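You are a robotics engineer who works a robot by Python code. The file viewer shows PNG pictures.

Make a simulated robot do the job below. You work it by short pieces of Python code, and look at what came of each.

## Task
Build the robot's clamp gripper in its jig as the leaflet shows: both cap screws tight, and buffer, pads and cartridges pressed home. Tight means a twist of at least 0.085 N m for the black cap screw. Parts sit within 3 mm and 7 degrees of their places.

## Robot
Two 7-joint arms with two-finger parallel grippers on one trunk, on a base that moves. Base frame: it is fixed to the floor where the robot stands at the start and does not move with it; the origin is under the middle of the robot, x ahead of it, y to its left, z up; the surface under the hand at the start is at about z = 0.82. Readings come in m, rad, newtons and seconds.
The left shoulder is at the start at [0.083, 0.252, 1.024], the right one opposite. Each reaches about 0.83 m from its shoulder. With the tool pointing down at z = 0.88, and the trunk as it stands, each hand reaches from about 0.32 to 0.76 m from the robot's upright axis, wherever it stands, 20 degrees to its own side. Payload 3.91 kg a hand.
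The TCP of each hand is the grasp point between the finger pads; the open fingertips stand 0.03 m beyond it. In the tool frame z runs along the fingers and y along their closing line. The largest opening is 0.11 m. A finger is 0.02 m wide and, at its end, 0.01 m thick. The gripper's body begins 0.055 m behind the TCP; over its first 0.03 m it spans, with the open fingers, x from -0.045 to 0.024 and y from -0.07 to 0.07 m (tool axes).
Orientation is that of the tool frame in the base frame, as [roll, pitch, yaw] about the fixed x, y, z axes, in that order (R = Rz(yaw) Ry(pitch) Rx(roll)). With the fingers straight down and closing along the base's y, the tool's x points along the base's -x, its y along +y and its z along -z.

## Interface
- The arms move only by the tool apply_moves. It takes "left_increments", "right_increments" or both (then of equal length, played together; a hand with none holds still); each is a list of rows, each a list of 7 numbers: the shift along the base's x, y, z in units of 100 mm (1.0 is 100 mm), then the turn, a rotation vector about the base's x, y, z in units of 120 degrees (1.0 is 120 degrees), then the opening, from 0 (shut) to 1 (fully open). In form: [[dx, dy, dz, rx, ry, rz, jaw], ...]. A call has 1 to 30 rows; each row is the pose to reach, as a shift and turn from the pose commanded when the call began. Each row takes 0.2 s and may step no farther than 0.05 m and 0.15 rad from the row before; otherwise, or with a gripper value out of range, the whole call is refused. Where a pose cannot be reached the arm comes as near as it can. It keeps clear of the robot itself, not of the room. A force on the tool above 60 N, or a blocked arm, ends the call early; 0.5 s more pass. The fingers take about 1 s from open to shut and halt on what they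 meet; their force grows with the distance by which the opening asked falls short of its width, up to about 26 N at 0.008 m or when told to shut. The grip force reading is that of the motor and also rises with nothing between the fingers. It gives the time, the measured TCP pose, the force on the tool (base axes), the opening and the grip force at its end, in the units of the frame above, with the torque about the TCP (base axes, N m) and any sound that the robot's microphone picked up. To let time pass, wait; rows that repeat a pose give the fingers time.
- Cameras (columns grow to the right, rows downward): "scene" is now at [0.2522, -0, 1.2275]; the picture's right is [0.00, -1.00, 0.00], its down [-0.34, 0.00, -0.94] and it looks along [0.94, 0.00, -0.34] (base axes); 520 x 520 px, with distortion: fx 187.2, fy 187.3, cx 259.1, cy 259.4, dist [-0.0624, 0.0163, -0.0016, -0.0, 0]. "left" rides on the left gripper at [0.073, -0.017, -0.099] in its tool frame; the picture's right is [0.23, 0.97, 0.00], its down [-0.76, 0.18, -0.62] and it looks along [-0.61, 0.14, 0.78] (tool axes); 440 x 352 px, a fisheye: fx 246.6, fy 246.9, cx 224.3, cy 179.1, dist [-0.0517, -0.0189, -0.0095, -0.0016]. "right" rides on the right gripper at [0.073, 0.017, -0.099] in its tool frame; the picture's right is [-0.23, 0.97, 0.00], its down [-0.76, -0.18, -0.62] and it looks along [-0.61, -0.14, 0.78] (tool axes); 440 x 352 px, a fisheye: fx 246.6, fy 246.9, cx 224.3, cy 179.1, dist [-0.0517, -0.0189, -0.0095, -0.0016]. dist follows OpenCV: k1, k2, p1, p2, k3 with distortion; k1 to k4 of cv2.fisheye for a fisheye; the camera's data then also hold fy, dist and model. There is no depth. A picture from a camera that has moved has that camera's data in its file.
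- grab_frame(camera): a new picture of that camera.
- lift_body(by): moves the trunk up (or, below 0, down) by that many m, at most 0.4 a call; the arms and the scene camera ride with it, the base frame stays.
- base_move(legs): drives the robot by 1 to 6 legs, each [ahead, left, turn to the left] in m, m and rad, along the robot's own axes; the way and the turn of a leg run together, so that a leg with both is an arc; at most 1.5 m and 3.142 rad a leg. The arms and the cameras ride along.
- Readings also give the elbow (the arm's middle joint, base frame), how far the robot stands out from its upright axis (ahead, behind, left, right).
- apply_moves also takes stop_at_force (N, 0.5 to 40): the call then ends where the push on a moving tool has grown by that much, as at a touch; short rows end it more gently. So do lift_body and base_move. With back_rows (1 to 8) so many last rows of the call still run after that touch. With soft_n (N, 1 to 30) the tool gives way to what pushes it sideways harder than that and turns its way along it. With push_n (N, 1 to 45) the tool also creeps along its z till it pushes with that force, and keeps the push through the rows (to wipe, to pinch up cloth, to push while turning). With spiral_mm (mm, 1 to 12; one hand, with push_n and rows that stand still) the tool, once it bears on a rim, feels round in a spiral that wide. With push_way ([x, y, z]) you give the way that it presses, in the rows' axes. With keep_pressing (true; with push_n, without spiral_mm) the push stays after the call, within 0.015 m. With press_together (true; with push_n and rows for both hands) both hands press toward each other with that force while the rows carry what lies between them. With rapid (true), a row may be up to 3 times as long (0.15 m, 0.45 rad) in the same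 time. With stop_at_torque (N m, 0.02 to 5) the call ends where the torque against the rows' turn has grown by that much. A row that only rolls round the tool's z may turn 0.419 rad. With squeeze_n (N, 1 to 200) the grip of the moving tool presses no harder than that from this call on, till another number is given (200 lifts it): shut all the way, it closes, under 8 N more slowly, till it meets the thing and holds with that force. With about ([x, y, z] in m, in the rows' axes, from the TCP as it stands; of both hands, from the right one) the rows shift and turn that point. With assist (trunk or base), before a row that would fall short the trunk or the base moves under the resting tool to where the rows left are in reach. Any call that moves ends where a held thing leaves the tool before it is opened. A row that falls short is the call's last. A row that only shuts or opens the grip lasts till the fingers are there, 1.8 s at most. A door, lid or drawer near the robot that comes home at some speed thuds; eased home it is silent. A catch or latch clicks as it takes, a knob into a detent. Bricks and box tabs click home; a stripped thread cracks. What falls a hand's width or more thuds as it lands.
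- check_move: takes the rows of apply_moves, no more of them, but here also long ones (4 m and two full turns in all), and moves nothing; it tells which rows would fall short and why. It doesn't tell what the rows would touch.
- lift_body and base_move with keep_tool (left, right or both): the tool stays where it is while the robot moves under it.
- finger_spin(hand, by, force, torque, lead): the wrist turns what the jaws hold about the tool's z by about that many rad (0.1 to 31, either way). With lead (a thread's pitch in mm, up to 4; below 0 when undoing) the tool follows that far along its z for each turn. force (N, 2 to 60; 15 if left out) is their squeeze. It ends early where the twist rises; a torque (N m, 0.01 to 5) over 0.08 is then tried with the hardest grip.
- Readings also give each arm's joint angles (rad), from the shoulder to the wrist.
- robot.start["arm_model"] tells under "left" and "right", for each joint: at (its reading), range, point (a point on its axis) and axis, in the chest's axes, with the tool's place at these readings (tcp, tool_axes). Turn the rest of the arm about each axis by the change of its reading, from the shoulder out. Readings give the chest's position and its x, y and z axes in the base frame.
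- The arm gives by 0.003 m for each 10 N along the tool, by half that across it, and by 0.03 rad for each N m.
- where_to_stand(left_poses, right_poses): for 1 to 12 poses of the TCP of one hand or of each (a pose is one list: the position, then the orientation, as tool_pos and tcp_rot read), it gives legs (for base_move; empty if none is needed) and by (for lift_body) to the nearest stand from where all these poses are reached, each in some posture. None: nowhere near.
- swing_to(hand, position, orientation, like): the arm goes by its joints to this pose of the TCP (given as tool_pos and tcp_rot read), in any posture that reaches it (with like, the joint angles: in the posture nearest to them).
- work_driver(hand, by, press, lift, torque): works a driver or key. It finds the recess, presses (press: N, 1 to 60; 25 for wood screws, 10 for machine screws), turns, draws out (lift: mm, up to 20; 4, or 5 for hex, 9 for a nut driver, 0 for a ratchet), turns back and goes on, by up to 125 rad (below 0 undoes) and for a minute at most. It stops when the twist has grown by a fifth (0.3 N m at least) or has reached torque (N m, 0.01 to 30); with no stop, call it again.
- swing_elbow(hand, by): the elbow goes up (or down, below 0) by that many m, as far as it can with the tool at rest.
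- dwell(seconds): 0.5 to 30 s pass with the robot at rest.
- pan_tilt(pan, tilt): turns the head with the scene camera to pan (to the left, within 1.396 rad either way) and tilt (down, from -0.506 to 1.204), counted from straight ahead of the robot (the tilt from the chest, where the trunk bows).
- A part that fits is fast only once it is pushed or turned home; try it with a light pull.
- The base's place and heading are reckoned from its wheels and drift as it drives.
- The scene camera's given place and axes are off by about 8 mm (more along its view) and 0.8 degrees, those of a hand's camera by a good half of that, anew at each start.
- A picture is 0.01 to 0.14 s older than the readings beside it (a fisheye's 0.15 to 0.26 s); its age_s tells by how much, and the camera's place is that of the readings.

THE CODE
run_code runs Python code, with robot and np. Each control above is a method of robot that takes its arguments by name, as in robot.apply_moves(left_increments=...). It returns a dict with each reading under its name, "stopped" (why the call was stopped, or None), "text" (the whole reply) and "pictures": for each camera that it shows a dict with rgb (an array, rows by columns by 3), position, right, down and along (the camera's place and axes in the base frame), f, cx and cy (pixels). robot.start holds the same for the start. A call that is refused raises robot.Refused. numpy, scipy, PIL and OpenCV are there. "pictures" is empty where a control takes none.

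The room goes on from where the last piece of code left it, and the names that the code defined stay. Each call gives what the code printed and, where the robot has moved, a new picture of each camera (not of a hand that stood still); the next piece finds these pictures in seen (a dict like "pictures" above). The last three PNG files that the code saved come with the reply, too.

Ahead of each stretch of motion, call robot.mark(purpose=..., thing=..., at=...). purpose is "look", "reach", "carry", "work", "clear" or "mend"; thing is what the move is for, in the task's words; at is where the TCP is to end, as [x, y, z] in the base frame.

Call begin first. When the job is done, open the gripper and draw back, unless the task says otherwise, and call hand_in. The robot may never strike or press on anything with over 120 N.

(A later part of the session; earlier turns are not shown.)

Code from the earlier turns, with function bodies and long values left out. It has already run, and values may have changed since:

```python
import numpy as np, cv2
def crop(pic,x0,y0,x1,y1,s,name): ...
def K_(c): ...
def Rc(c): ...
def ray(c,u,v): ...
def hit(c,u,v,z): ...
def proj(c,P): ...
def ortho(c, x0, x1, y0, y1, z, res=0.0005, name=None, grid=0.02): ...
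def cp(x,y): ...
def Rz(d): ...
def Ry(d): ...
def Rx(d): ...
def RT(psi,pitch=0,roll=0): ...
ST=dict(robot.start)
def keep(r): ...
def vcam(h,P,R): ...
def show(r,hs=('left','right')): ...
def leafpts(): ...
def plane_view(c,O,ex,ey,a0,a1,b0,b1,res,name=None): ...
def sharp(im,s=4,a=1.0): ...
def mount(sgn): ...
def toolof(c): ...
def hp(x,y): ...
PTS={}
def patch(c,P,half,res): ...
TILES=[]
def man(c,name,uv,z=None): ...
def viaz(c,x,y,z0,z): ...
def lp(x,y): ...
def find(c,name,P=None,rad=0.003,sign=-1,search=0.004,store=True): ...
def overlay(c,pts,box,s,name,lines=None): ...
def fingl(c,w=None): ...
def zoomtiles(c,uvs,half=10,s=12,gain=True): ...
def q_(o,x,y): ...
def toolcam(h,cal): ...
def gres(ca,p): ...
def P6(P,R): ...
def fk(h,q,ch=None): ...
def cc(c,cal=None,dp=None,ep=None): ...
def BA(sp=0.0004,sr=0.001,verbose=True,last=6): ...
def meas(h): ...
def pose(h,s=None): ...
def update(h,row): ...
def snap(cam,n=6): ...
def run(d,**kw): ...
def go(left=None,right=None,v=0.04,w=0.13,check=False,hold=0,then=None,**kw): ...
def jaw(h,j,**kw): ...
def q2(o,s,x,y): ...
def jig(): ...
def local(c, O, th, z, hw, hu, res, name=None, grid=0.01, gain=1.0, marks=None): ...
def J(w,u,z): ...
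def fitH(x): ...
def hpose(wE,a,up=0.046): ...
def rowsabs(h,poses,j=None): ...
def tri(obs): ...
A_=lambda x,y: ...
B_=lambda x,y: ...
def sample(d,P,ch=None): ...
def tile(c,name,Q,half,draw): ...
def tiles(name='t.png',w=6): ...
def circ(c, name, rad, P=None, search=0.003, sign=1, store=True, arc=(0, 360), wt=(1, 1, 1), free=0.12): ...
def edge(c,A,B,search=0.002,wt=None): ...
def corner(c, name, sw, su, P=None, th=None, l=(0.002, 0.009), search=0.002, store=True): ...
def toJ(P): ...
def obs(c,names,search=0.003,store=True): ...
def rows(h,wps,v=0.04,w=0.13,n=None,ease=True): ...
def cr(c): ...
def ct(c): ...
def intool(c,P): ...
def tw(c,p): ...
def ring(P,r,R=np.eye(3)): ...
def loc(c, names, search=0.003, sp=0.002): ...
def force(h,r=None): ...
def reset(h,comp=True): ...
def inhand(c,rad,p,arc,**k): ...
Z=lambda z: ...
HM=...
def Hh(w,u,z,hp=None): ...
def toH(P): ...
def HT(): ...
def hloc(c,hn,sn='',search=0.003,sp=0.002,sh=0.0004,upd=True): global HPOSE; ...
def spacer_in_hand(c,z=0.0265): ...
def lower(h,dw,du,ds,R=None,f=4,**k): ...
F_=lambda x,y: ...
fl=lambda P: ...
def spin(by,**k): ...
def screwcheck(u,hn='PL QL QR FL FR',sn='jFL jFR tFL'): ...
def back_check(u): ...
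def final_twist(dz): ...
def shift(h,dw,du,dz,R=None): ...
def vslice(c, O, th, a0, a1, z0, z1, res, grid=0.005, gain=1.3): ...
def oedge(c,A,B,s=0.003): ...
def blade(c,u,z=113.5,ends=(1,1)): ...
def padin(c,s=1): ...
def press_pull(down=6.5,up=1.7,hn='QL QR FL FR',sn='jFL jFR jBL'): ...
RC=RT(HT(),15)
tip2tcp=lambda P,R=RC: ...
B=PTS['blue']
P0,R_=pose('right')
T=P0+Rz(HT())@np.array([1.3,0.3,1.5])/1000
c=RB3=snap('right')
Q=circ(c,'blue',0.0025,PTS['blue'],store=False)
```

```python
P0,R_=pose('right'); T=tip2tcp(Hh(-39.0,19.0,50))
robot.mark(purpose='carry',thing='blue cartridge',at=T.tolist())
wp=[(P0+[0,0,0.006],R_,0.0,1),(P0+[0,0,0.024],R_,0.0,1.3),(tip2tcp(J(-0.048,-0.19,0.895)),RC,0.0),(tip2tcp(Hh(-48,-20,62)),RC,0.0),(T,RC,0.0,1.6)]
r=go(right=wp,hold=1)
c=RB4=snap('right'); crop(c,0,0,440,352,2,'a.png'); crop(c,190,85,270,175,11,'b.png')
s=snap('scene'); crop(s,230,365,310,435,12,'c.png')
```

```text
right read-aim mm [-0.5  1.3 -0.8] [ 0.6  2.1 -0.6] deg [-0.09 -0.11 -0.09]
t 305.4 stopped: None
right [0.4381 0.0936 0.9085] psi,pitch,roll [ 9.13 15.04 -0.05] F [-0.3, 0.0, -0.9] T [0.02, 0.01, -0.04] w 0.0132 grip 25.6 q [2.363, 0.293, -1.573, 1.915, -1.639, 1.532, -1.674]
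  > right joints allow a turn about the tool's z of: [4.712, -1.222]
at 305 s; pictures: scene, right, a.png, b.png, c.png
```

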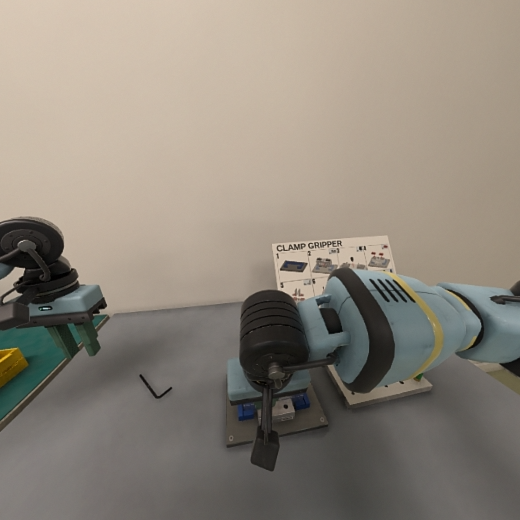

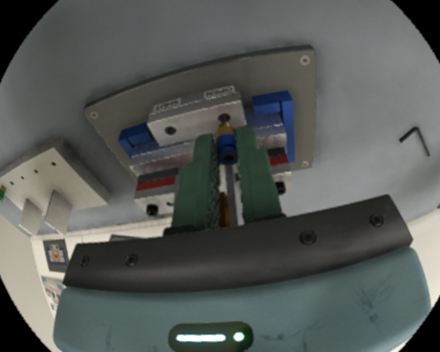

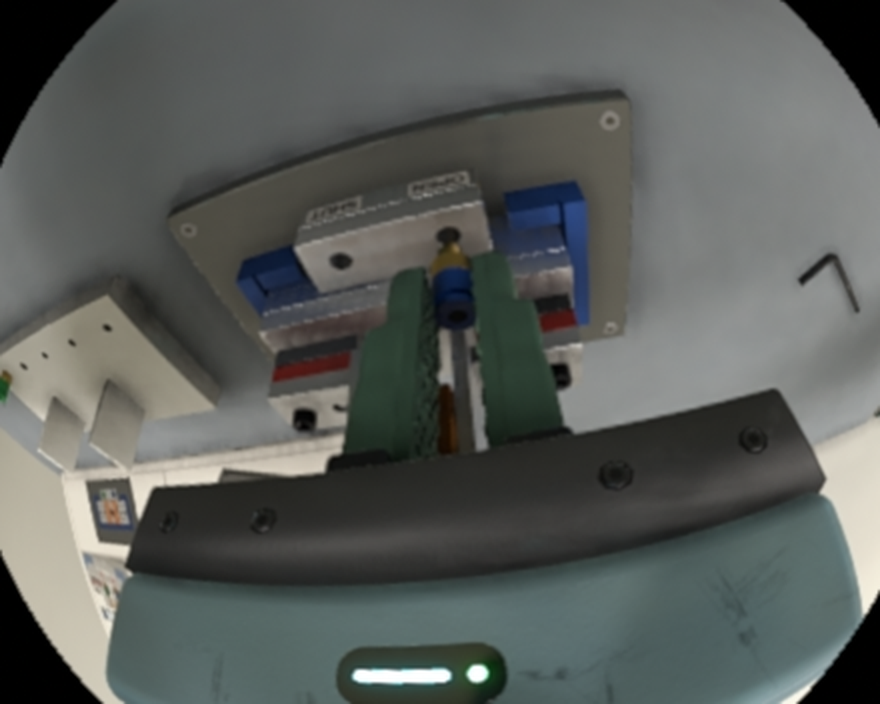

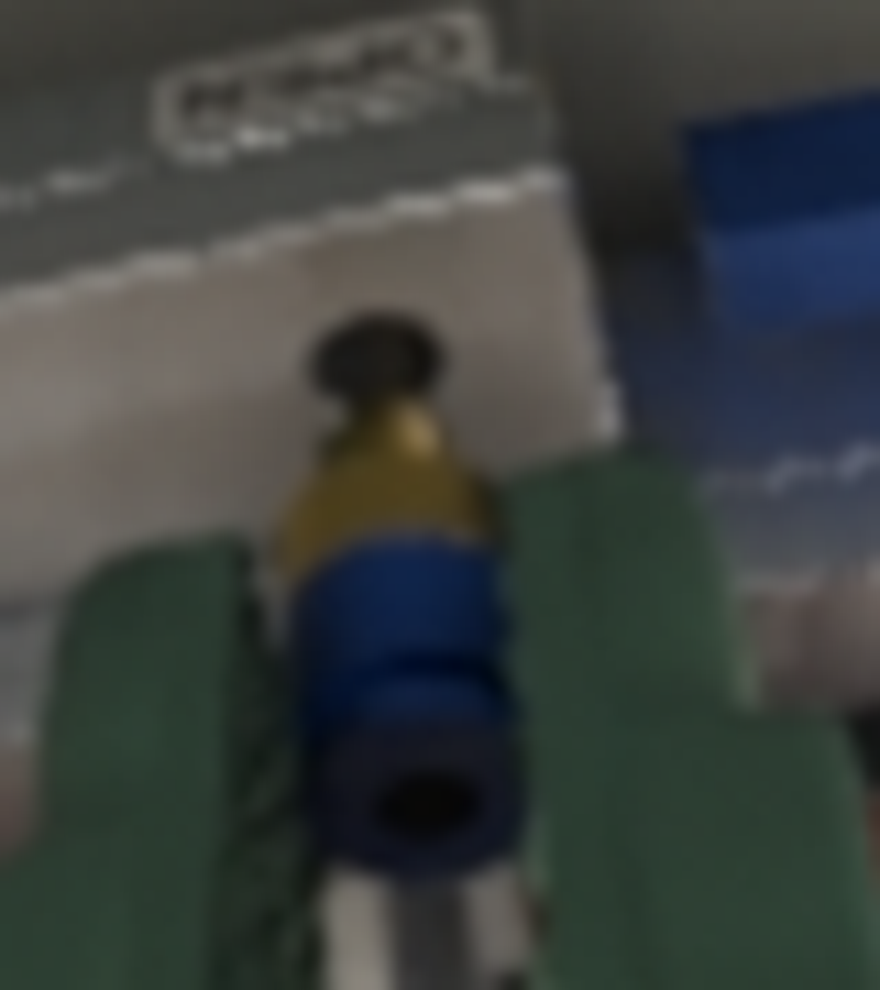

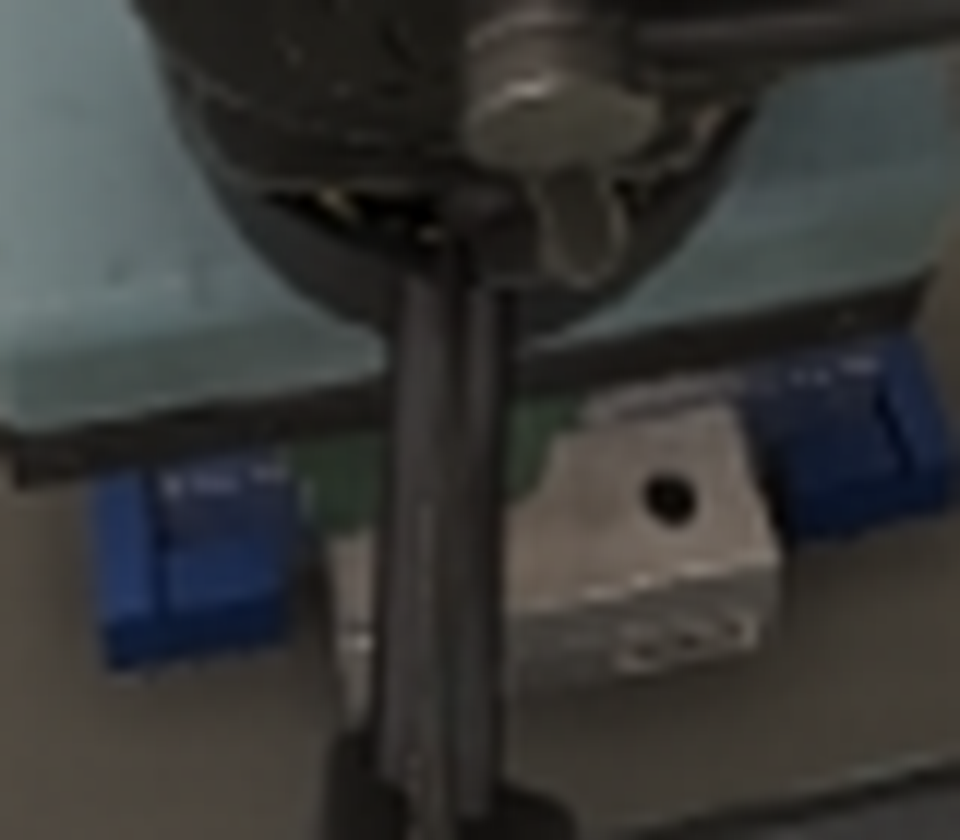

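```python
hloc(c,'PR QL QR','jFL jFR jBL tFL tBL oS1',search=0.004,upd=True)
PLm=circ(c,'PL',0.0042,Hh(*HM['PL']),search=0.0015,store=False,arc=(60,320)); print('PL',toH(PLm).round(2))
ax=cr(RB3).T@[0,0,-1.]; print('axis in tool',ax)
top=np.array([-3.4,-0.4,20.8])/1000
Q=circ(c,'blue',0.0025,tw(c,top),search=0.002,store=False); print('top in tool',(intool(c,Q)*1000).round(2),toH(Q).round(2))
S=circ(c,'collar',0.007,Q-[0,0,0.0207],search=0.002,store=False,arc=(215,290),wt=(-1,0,2),free=0.02); print('seat',(intool(c,S)*1000).round(2),toH(S).round(2))
tiles()
overlay(c,[Q,PLm],(195,100,265,175),13,'b.png',[ring(Q,0.007),ring(Q-[0,0,0.0207],0.007),ring(Q-[0,0,0.0287],0.004),ring(Q-[0,0,0.0327],0.0025),ring(PLm,0.0042)]);
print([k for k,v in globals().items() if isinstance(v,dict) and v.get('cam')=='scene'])
crop(c,35,232,80,280,18,'c.png')
```

```text
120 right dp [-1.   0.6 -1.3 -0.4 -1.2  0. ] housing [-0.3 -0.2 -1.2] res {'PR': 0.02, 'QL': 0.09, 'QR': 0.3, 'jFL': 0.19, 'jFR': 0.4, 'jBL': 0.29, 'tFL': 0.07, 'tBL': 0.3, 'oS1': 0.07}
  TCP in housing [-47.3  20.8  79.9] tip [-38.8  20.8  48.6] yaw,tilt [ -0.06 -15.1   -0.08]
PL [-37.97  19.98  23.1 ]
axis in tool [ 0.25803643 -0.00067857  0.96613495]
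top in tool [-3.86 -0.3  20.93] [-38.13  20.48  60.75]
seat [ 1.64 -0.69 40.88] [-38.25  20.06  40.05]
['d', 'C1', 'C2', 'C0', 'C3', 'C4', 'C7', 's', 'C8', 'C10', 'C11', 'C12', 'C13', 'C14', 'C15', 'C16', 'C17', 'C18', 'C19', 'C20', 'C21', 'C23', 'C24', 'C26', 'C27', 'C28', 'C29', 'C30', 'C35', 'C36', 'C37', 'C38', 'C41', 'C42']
at 305 s; pictures: t.png, b.png, c.png
```

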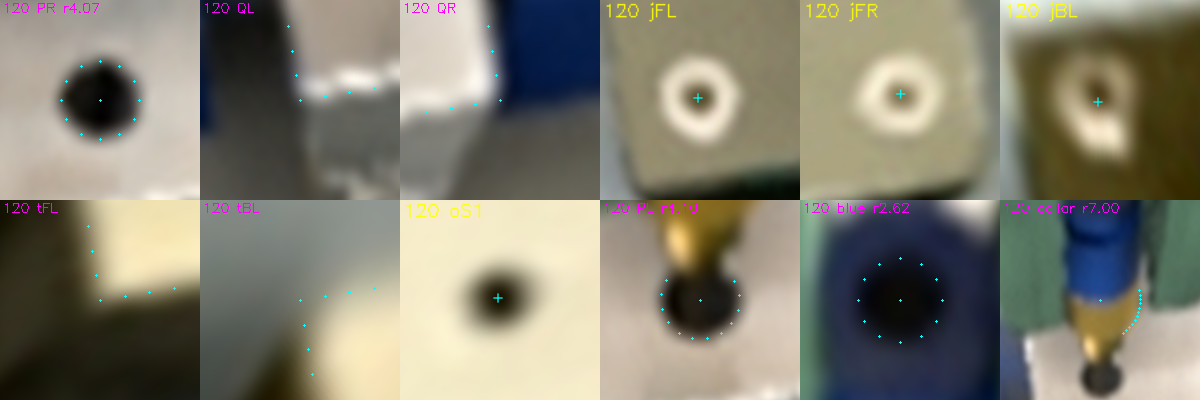

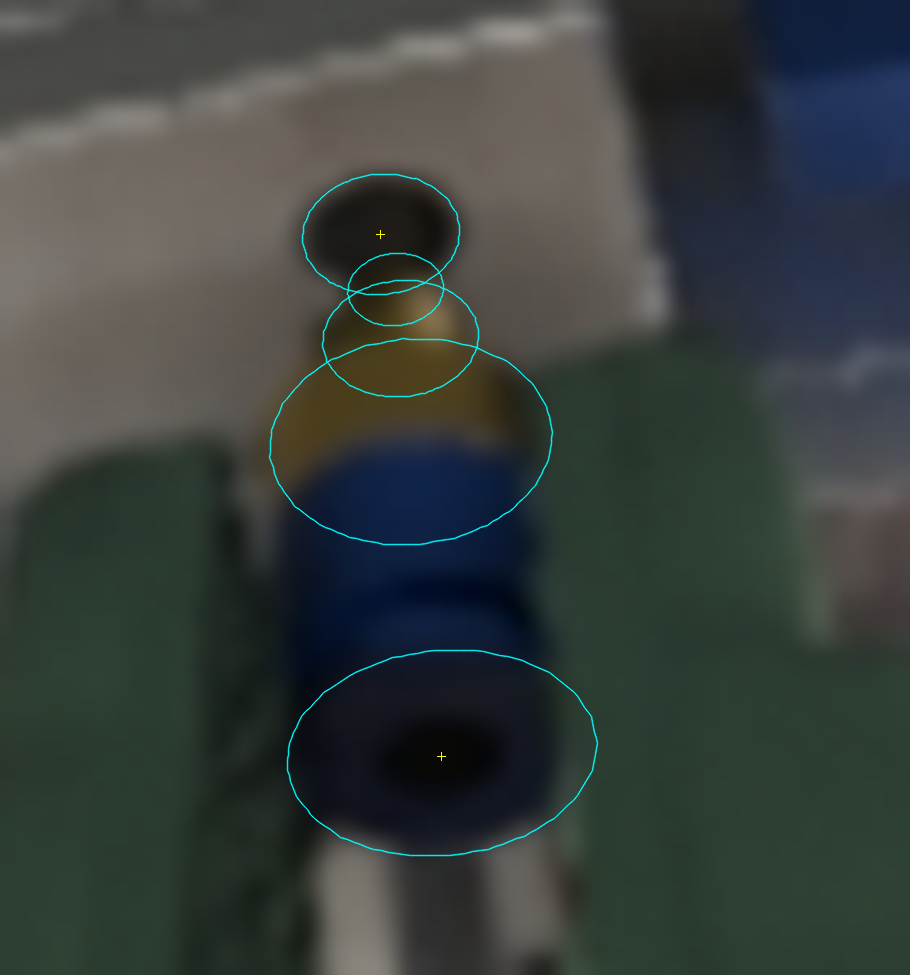

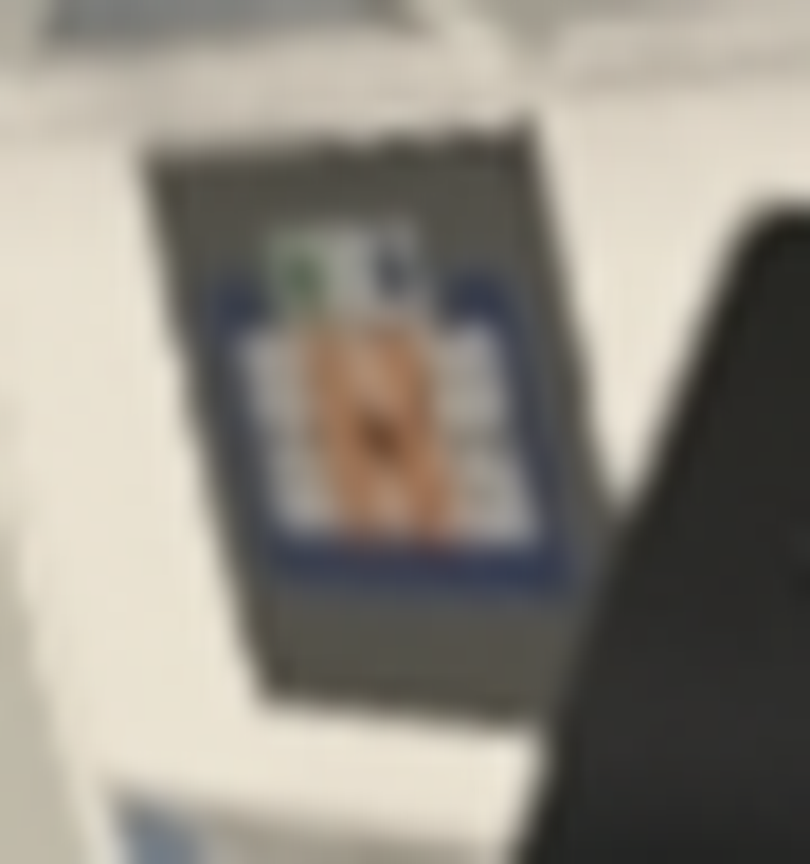

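```python
TOPB=intool(c,Q)
robot.mark(purpose='work',thing='blue cartridge',at=tip2tcp(Hh(-38.8,20.7,31)).tolist())
r=lower('right',0.2,-0.15,[1,3.5,6,8.5,11,13.5,15.5,17,18.5,20],None,f=6)
def cart(c,top,hn='PR QR',sn='jFL jFR jBL tFL oS1'):
    hloc(c,hn,sn,search=0.004,upd=False); Q=circ(c,'c',0.0025,tw(c,top),search=0.002,store=False)
    print('top in tool',(intool(c,Q)*1000).round(2),'in housing',toH(Q).round(2)); TILES.clear(); crop(c,190,95,270,180,11,'b.png')
c=snap('right'); cart(c,TOPB)
```

```text
t 307.7 stopped: stopped in row 9 (right hand): the force on the tool changed by as much as was asked; the commanded pose now lies on the row's line, as far along as the tool got
right [0.439  0.0943 0.8961] psi,pitch,roll [ 9.2  15.08 -0.13] F [-0.4, 0.2, 0.6] T [-0.02, -0.02, -0.03] w 0.0132 grip 25.7 q [2.344, 0.295, -1.587, 1.922, -1.663, 1.522, -1.669]
  > right joints allow a turn about the tool's z of: [4.712, -1.222]
  > stopped in row 9 (right hand): the force on the tool changed by as much as was asked; the commanded pose now lies on the row's line, as far along as the tool got
  went down 12.4
122 right dp [-1.6  0.2 -0.   0.7 -1.3 -0.9] housing [-0.4 -0.3 -0.9] res {'PR': 0.19, 'QR': 0.23, 'jFL': 0.11, 'jFR': 0.24, 'jBL': 0.3, 'tFL': 0.12, 'oS1': 0.07}
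  TCP in housing [-47.   21.   68.8] tip [-38.5  21.   37.5] yaw,tilt [ -0.06 -15.16  -0.11]
top in tool [-3.78 -0.3  20.9 ] in housing [-37.86  20.68  49.66]
at 308 s; pictures: scene, right, b.png
```

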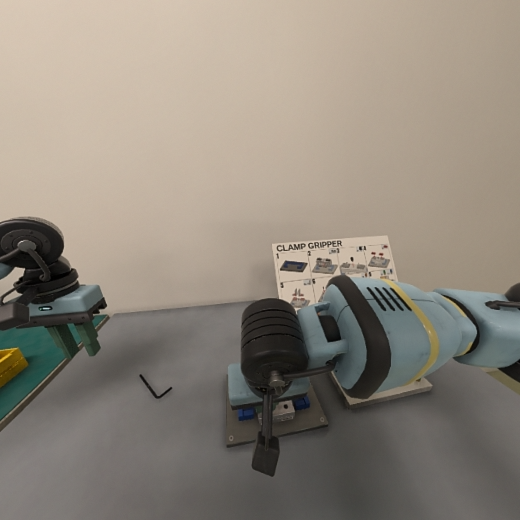

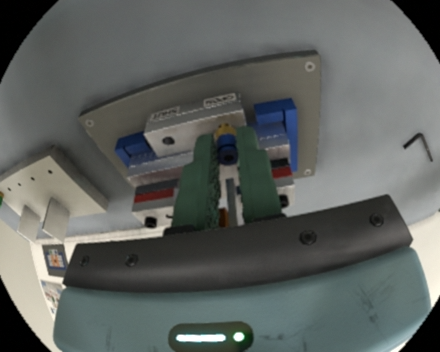

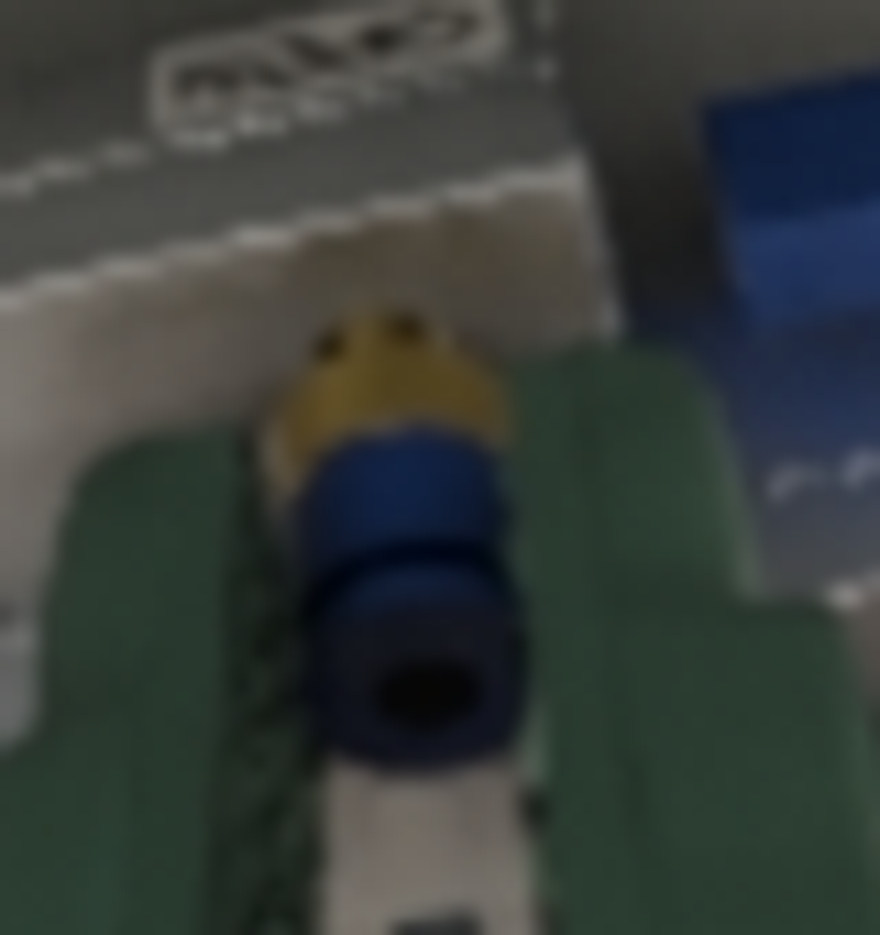

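```python
P0,R_=pose('right'); D=lambda w,u,z:P0+Rz(HT())@np.array([w,u,z])/1000
r=run({'right':rowsabs('right',[(D(0,-0.3,-3),None),(D(0.1,-0.4,-6),None),(D(0.3,-0.4,-9),None),(D(0.5,-0.4,-12),None),(D(0.5,-0.4,-13),None),(D(0.5,-0.4,-13),None)])})
c=snap('right'); cart(c,TOPB)
```

```text
right read-aim mm [-0.5 -1.5  7. ] [-1.2 -0.6  6.8] deg [ 0.16 -0.29 -0.14]
t 309.0 stopped: None
right [0.4396 0.094  0.8831] psi,pitch,roll [ 9.2  15.08 -0.13] F [-1.3, -2.5, 15.4] T [-0.08, -0.03, -0.02] w 0.0131 grip 25.8 q [2.332, 0.297, -1.597, 1.925, -1.684, 1.511, -1.662]
  > right joints allow a turn about the tool's z of: [4.712, -1.222]
  > heard: snap
123 right dp [-1.1  1.1 -0.4 -0.1 -1.4  0.8] housing [-0.3 -0.2 -0.4] res {'PR': 0.27, 'QR': 0.27, 'jFL': 0.19, 'jFR': 0.2, 'jBL': 0.23, 'tFL': 0.05, 'oS1': 0.11}
  TCP in housing [-46.8  20.7  62.4] tip [-38.1  20.6  31. ] yaw,tilt [ -0.12 -15.47  -0.04]
top in tool [-3.95 -0.4  20.95] in housing [-37.41  20.23  43.24]
at 309 s; pictures: scene, right, b.png
```

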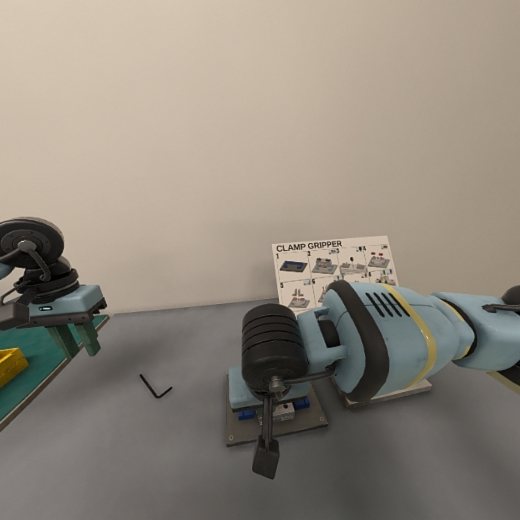

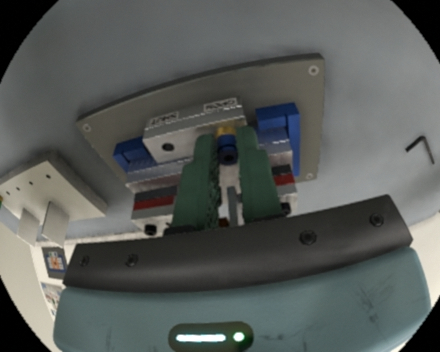

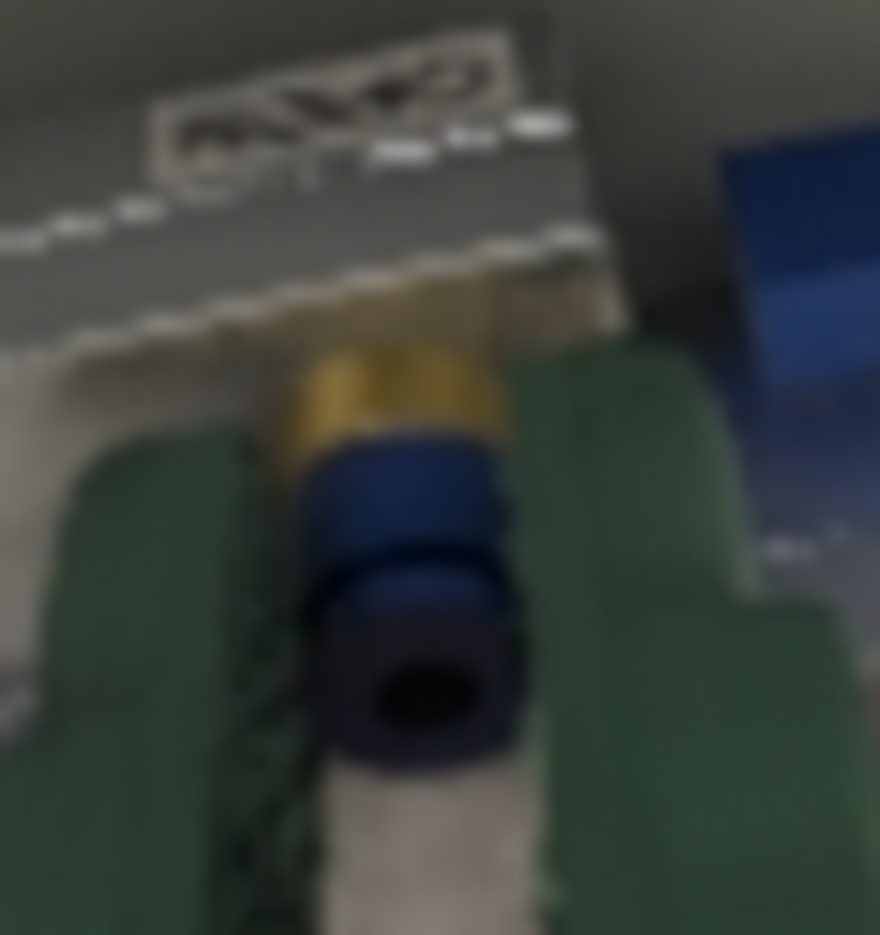

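```python
r=run({'right':rowsabs('right',[(D(0.1,-0.6,-8),None),(D(0,-0.6,-4.9),None),(D(0,-0.6,-4.9),None),(D(0,-0.6,-4.9),None)])})
c=snap('right'); cart(c,TOPB)
```

```text
right read-aim mm [ 0.5  0.9 -2.5] [-0.5 -0.2 -1.3] deg [-0.09 -0.04 -0.14]
t 309.9 stopped: None
right [0.4391 0.0939 0.8903] psi,pitch,roll [ 9.15 15.09 -0.18] F [2.3, -1.5, 1.0] T [-0.04, -0.08, 0.01] w 0.0131 grip 26.0 q [2.334, 0.295, -1.595, 1.925, -1.679, 1.517, -1.662]
  > left_mean force: [-0.58, -0.08, -0.22]
  > right_mean force: [2.44, -1.35, 0.47]
  > right joints allow a turn about the tool's z of: [4.712, -1.222]
124 right dp [-1.   0.3 -0.7  0.6 -1.2 -0.9] housing [-0.2 -0.3 -0.2] res {'PR': 0.18, 'QR': 0.17, 'jFL': 0.11, 'jFR': 0.18, 'jBL': 0.3, 'tFL': 0.1, 'oS1': 0.07}
  TCP in housing [-46.4  20.6  62.3] tip [-37.9  20.5  31. ] yaw,tilt [ -0.11 -15.17  -0.15]
top in tool [-4.01 -0.38 20.97] in housing [-37.06  20.14  43.16]
at 310 s; pictures: scene, b.png
```

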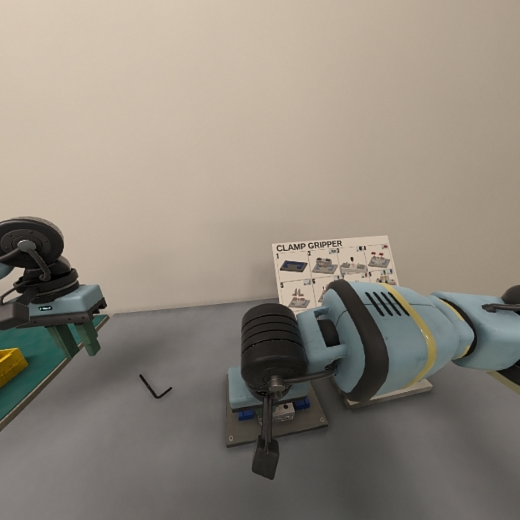

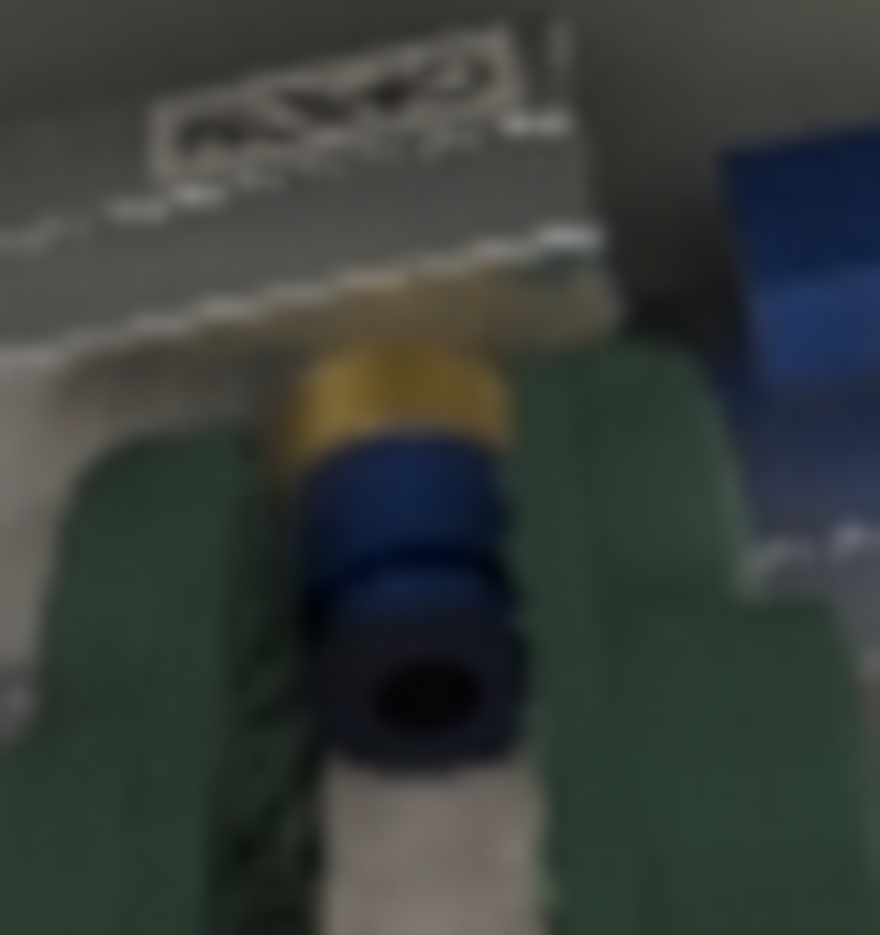

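```python
r=run({'right':[[0.003,-0.001,0.02,0,0,0,0.0]]*3})
c=snap('right'); cart(c,TOPB)
```

```text
right read-aim mm [ 0.1 -0.8 -2. ] [-0.9 -0.4 -2.3] deg [-0.01  0.09  0.01]
t 310.6 stopped: None
right [0.4394 0.0938 0.8923] psi,pitch,roll [ 9.15 15.09 -0.18] F [2.7, 0.7, -5.1] T [-0.02, -0.06, 0.0] w 0.0131 grip 25.9 q [2.334, 0.297, -1.593, 1.925, -1.677, 1.517, -1.663]
  > left_mean force: [-0.23, -0.12, 0.34]
  > right_mean force: [1.92, -0.07, -4.46]
  > right joints allow a turn about the tool's z of: [4.712, -1.222]
125 right dp [-1.1  0.9 -0.5  1.  -1.2 -0.5] housing [-0.3 -0.2 -0.8] res {'PR': 0.24, 'QR': 0.24, 'jFL': 0.13, 'jFR': 0.17, 'jBL': 0.3, 'tFL': 0.08, 'oS1': 0.02}
  TCP in housing [-46.6  20.6  62.4] tip [-38.1  20.5  31. ] yaw,tilt [ -0.08 -15.08  -0.13]
top in tool [-3.94 -0.4  20.94] in housing [-37.33  20.17  43.19]
at 311 s; pictures: scene, b.png
```

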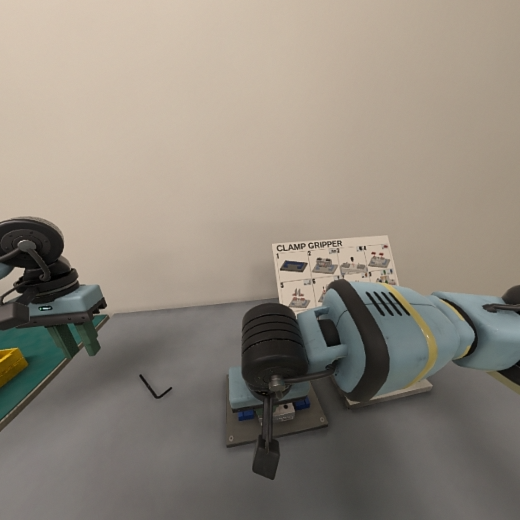

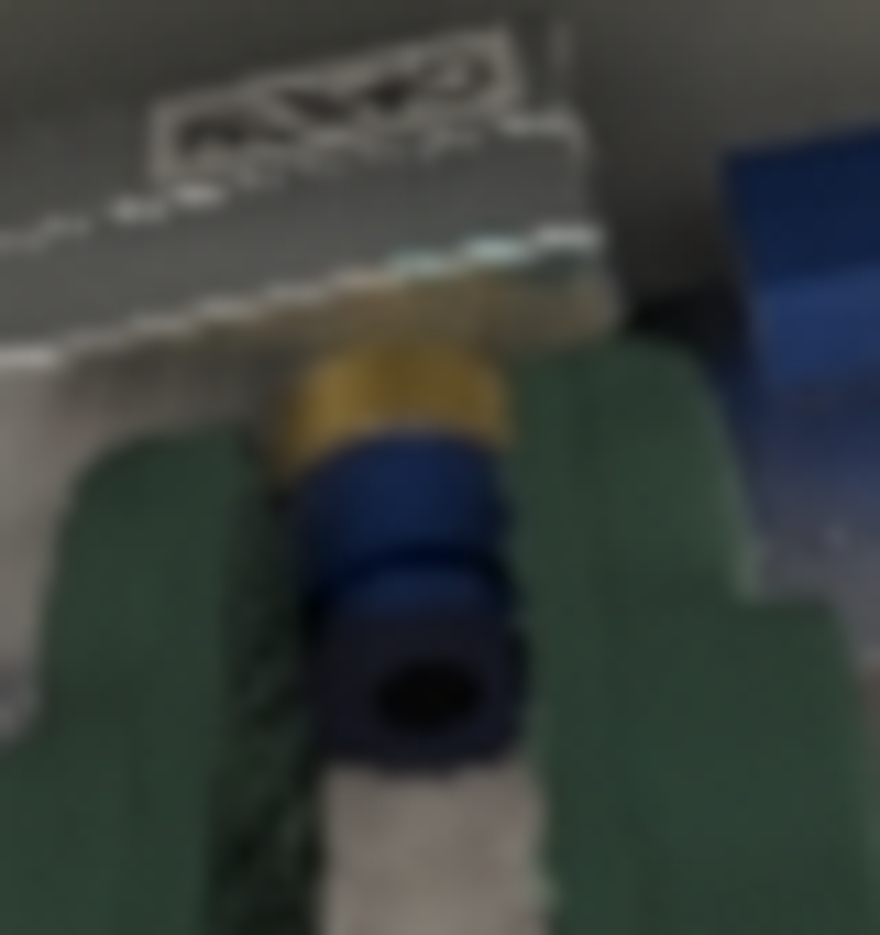

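```python
T1=tip2tcp(Hh(-45,20.5,56))
robot.mark(purpose='clear',thing='blue cartridge',at=T1.tolist())
r=run({'right':[[0,0,-0.02,0,0,0,0.0],[0,0,-0.02,0,0,0,0.22]]})
assert ST['right_gripper_width']>0.02
T=tip2tcp(J(-0.030,-0.3295,0.864))
robot.mark(purpose='reach',thing='green cartridge',at=T.tolist())
wp=[(T1,RC,0.22,2),(tip2tcp(Hh(-50,-25,66)),RC,0.22),(tip2tcp(J(-0.046,-0.2,0.897)),RC,0.24),(tip2tcp(J(-0.033,-0.315,0.888)),RC,0.24),(T,RC,0.24,1.3)]
r=go(right=wp,hold=1)
c=RG1=snap('right'); TILES.clear(); loc(c,'tFL tFR tBL oS1 oB green',search=0.004); TILES.clear(); loc(c,'tFL tFR tBL oS1 oB green',search=0.0015); tiles()
s=snap('scene'); crop(s,220,335,335,450,8,'c.png')
```

```text
right read-aim mm [-1.  -1.5  2.2] [-0.3 -0.5  1.5] deg [ 0.03  0.1  -0.02]
t 311.3 stopped: None
right [0.4392 0.0934 0.8909] psi,pitch,roll [ 9.14 15.06 -0.16] F [0.1, -0.7, 0.1] T [0.0, -0.02, -0.03] w 0.0238 grip 0.1 q [2.334, 0.297, -1.592, 1.923, -1.676, 1.517, -1.665]
  > right joints allow a turn about the tool's z of: [4.712, -1.222]
   right read-aim mm [-0.2 -1.3 -1.9] [ 1.  -1.9 -1.8] deg [ 0.06  0.04 -0.01]
t 314.6 stopped: None
right [ 0.5028 -0.2506  0.8946] psi,pitch,roll [ 9.15 14.99  0.03] F [-0.3, 0.6, 0.1] T [0.0, 0.04, -0.01] w 0.0269 grip 0.1 q [2.264, 1.166, -1.532, 1.922, -1.639, 1.457, -2.541]
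  > right joints allow a turn about the tool's z of: [5.411, -0.349]
126 right {'tFL': [1.3, 0.4], 'tFR': [1.4, -0.3], 'tBL': [1.6, 0.4], 'oS1': [1.4, 0.2], 'oB': [1.4, 0.1], 'green': [1.6, -0.3]}
  dp [-1.1  0.  -0.5  0.2 -0.  -0.3] res {'tFL': 0.05, 'tFR': 0.06, 'tBL': 0.07, 'oS1': 0.07, 'oB': 0.05, 'green': 0.11}
  tool in jig [-0.0394 -0.3301  0.8941] tip [-0.0309 -0.33    0.8624]
126 right {'tFL': [0.0, 0.0], 'tFR': [-0.0, 0.0], 'tBL': [-0.1, 0.0], 'oS1': [-0.0, -0.1], 'oB': [-0.0, 0.0], 'green': [0.1, -0.1]}
  dp [-1.1  0.  -0.5  0.3 -0.  -0.3] res {'tFL': 0.04, 'tFR': 0.05, 'tBL': 0.06, 'oS1': 0.07, 'oB': 0.05, 'green': 0.1}
  tool in jig [-0.0394 -0.33    0.8941] tip [-0.0309 -0.33    0.8624]
at 315 s; pictures: scene, right, t.png, c.png
```

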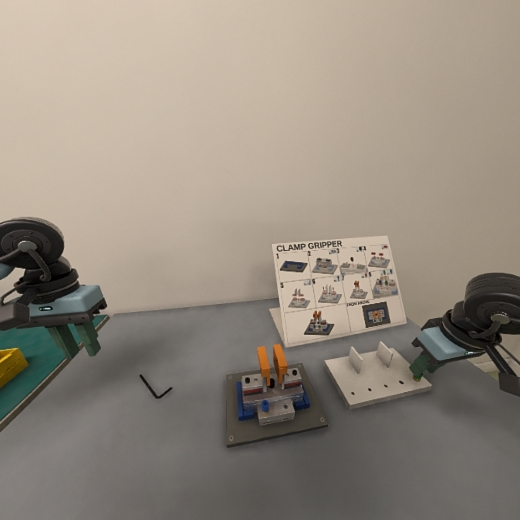

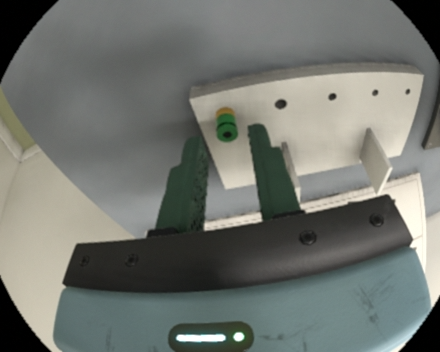

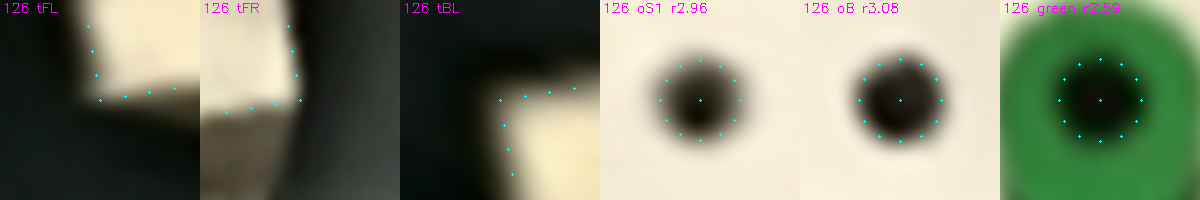

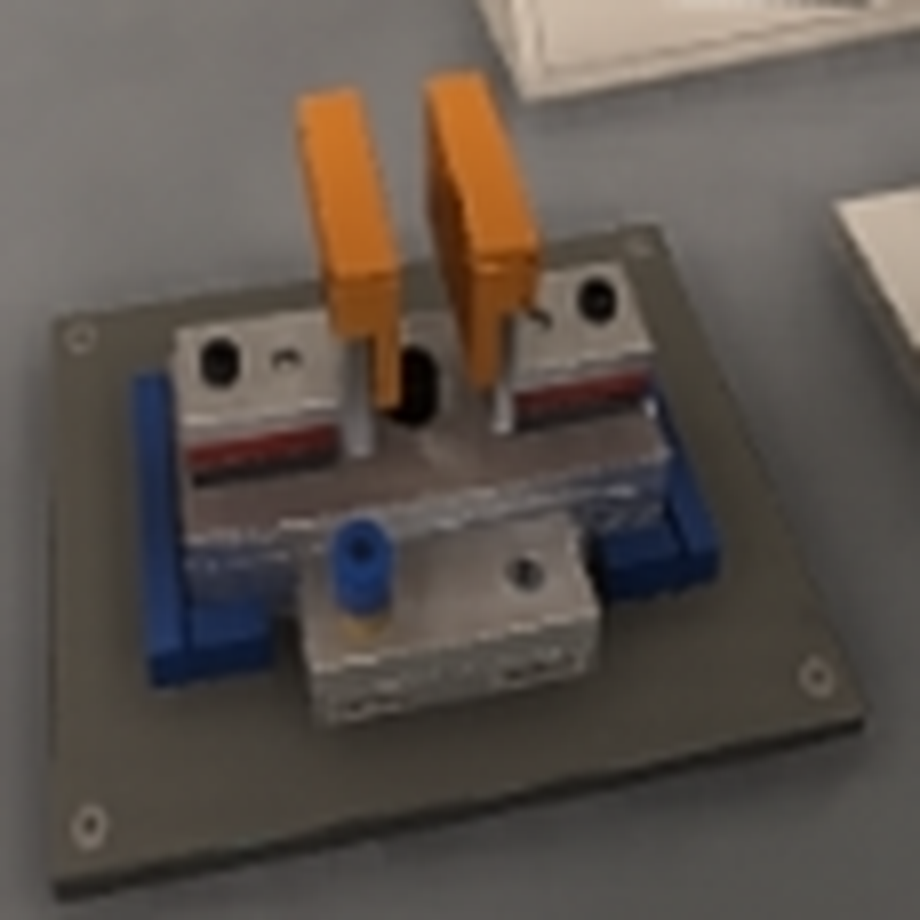

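```python
P0,R_=pose('right'); T=P0+Rz(HT())@np.array([1.3,0.6,-19.6])/1000
robot.mark(purpose='reach',thing='green cartridge',at=T.tolist())
r=go(right=[(T,RC,0.2)],hold=1,then=0.0)
c=RG2=snap('right'); TILES.clear(); loc(c,'tFL tFR tBL oS1 oB',search=0.003); TILES.clear(); loc(c,'tFL tFR tBL oS1 oB',search=0.0015)
G=PTS['green']; Q=circ(c,'green',0.0025,G,store=False); print((toJ(Q)*1000).round(2),'top in tool',(intool(c,Q)*1000).round(2),'seat in tool',(intool(c,[G[0],G[1],0.8335])*1000).round(2)); TILES.clear()
overlay(c,[Q],(195,110,265,180),13,'b.png',[ring(Q,0.007),ring([G[0],G[1],0.8335],0.007)]);
```

```text
right read-aim mm [ 0.2 -0.5 -0.9] [ 0.7 -0.5 -0.9] deg [0.05 0.05 0.01]
t 315.8 stopped: None
right [ 0.5042 -0.2499  0.8747] psi,pitch,roll [ 9.16 14.99  0.02] F [-0.3, 0.3, -0.7] T [0.01, 0.0, 0.02] w 0.013 grip 26.1 q [2.225, 1.164, -1.545, 1.923, -1.672, 1.419, -2.532]
  > left_mean force: [-0.09, -0.3, 0.05]
  > right_mean force: [-0.16, -0.19, 0.34]
  > right joints allow a turn about the tool's z of: [5.411, -0.349]
128 right {'tFL': [1.0, -0.3], 'tFR': [1.1, -1.3], 'tBL': [1.1, -0.4], 'oS1': [1.0, -0.5], 'oB': [1.0, -0.7]}
  dp [-0.8  0.9 -0.6  0.6 -0.3 -0.3] res {'tFL': 0.11, 'tFR': 0.07, 'tBL': 0.12, 'oS1': 0.08, 'oB': 0.09}
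  tool in jig [-0.0376 -0.3288  0.8741] tip [-0.0291 -0.3288  0.8424]
128 right {'tFL': [0.1, 0.1], 'tFR': [0.0, 0.0], 'tBL': [-0.1, 0.1], 'oS1': [0.0, -0.1], 'oB': [-0.0, 0.0]}
  dp [-0.8  0.9 -0.6  0.5 -0.2 -0.3] res {'tFL': 0.1, 'tFR': 0.06, 'tBL': 0.12, 'oS1': 0.09, 'oB': 0.07}
  tool in jig [-0.0376 -0.3288  0.8741] tip [-0.0291 -0.3288  0.8424]
[ -29.6  -329.07  854.31] top in tool [-2.57 -0.25 21.19] seat in tool [ 3.07 -1.08 41.22]
at 316 s; pictures: scene, right, b.png
```

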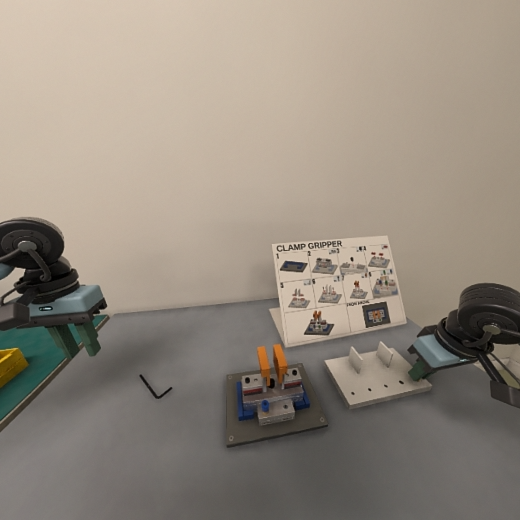

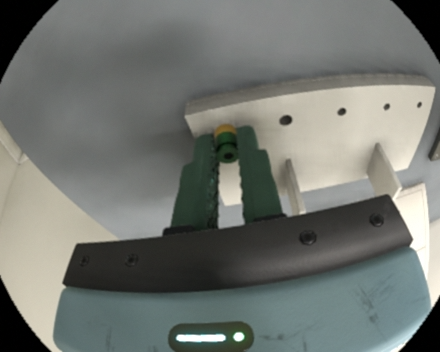

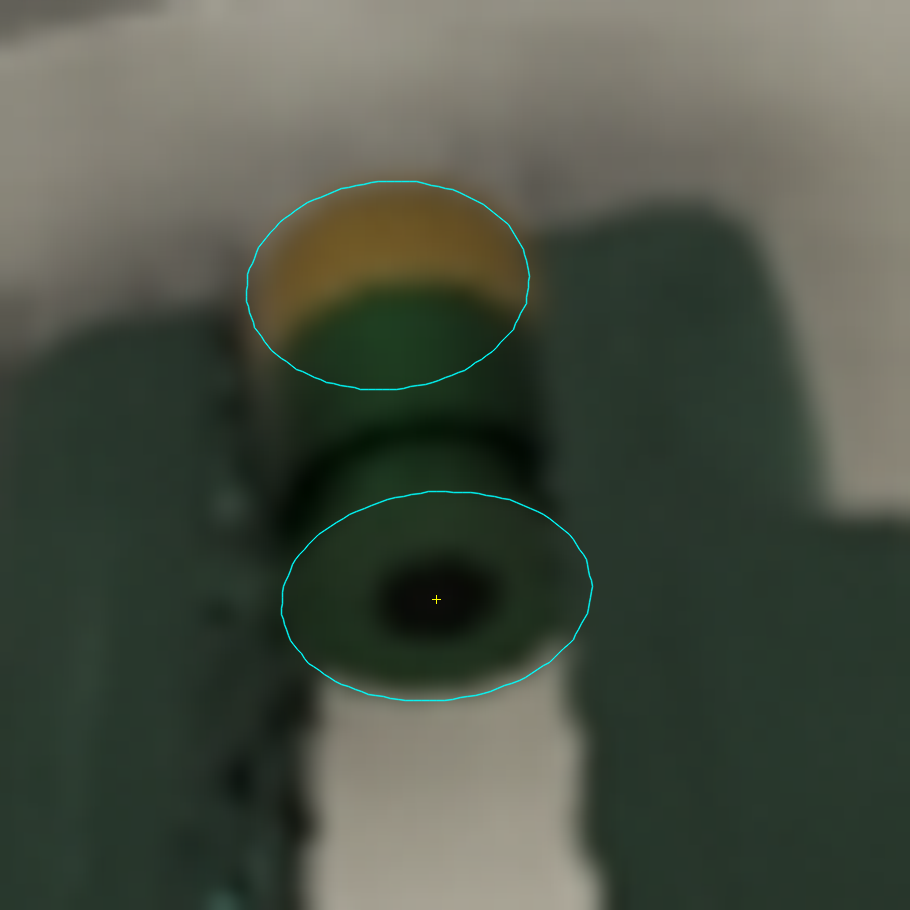

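```python
TOPG=intool(c,Q)
P0,R_=pose('right'); T=tip2tcp(Hh(-37.9,-21.3,50))
robot.mark(purpose='carry',thing='green cartridge',at=T.tolist())
wp=[(P0+[0,0,0.006],R_,0.0,1),(P0+[0,0,0.024],R_,0.0,1.3),(tip2tcp(J(-0.048,-0.22,0.895)),RC,0.0),(tip2tcp(Hh(-47,-60,62)),RC,0.0),(T,RC,0.0,1.6)]
r=go(right=wp,hold=1)
c=RG3=snap('right')
hloc(c,'QR','jFL jFR tFL tBL oS1 oB',search=0.004,upd=False)
PRm=circ(c,'PR',0.0042,Hh(*HM['PR']),search=0.0015,store=False,arc=(60,320)); print('PR',toH(PRm).round(2))
Q=circ(c,'green',0.0025,tw(c,TOPG),search=0.002,store=False); print('top in tool',(intool(c,Q)*1000).round(2),toH(Q).round(2))
Qb=circ(c,'blue',0.0025,Hh(-38.1,20,43.8),search=0.002,store=False); print('blue top',toH(Qb).round(2))
tiles()
overlay(c,[Q,PRm],(195,100,265,175),13,'b.png',[ring(Q,0.007),ring(Q-[0,0,0.0207],0.007),ring(Q-[0,0,0.0287],0.004),ring(Q-[0,0,0.0327],0.0025),ring(PRm,0.0042)]);
```

```text
right read-aim mm [0.3 0.2 0. ] [-0.5 -0.7  0.5] deg [ 0.08  0.02 -0.09]
t 318.9 stopped: None
right [0.4449 0.0527 0.9089] psi,pitch,roll [ 9.11 15.    0.04] F [-0.1, -0.3, 0.4] T [-0.02, -0.01, -0.05] w 0.013 grip 25.9 q [2.353, 0.421, -1.564, 1.986, -1.642, 1.536, -1.73]
  > right joints allow a turn about the tool's z of: [4.712, -1.222]
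129 right dp [-2.  -0.4 -0.5 -1.  -0.1  0.5] housing [-0.4 -0.2 -2.6] res {'QR': 0.04, 'jFL': 0.12, 'jFR': 0.12, 'tFL': 0.07, 'tBL': 0.11, 'oS1': 0.07, 'oB': 0.09}
  TCP in housing [-48.4 -21.6  81. ] tip [-40.  -21.6  49.6] yaw,tilt [ -0.04 -15.    -0.02]
PR [-37.96 -19.96  23.1 ]
top in tool [-2.56 -0.33 21.19] [-40.43 -21.9   61.24]
blue top [-38.14  20.4   43.8 ]
at 319 s; pictures: scene, right, t.png, b.png
```

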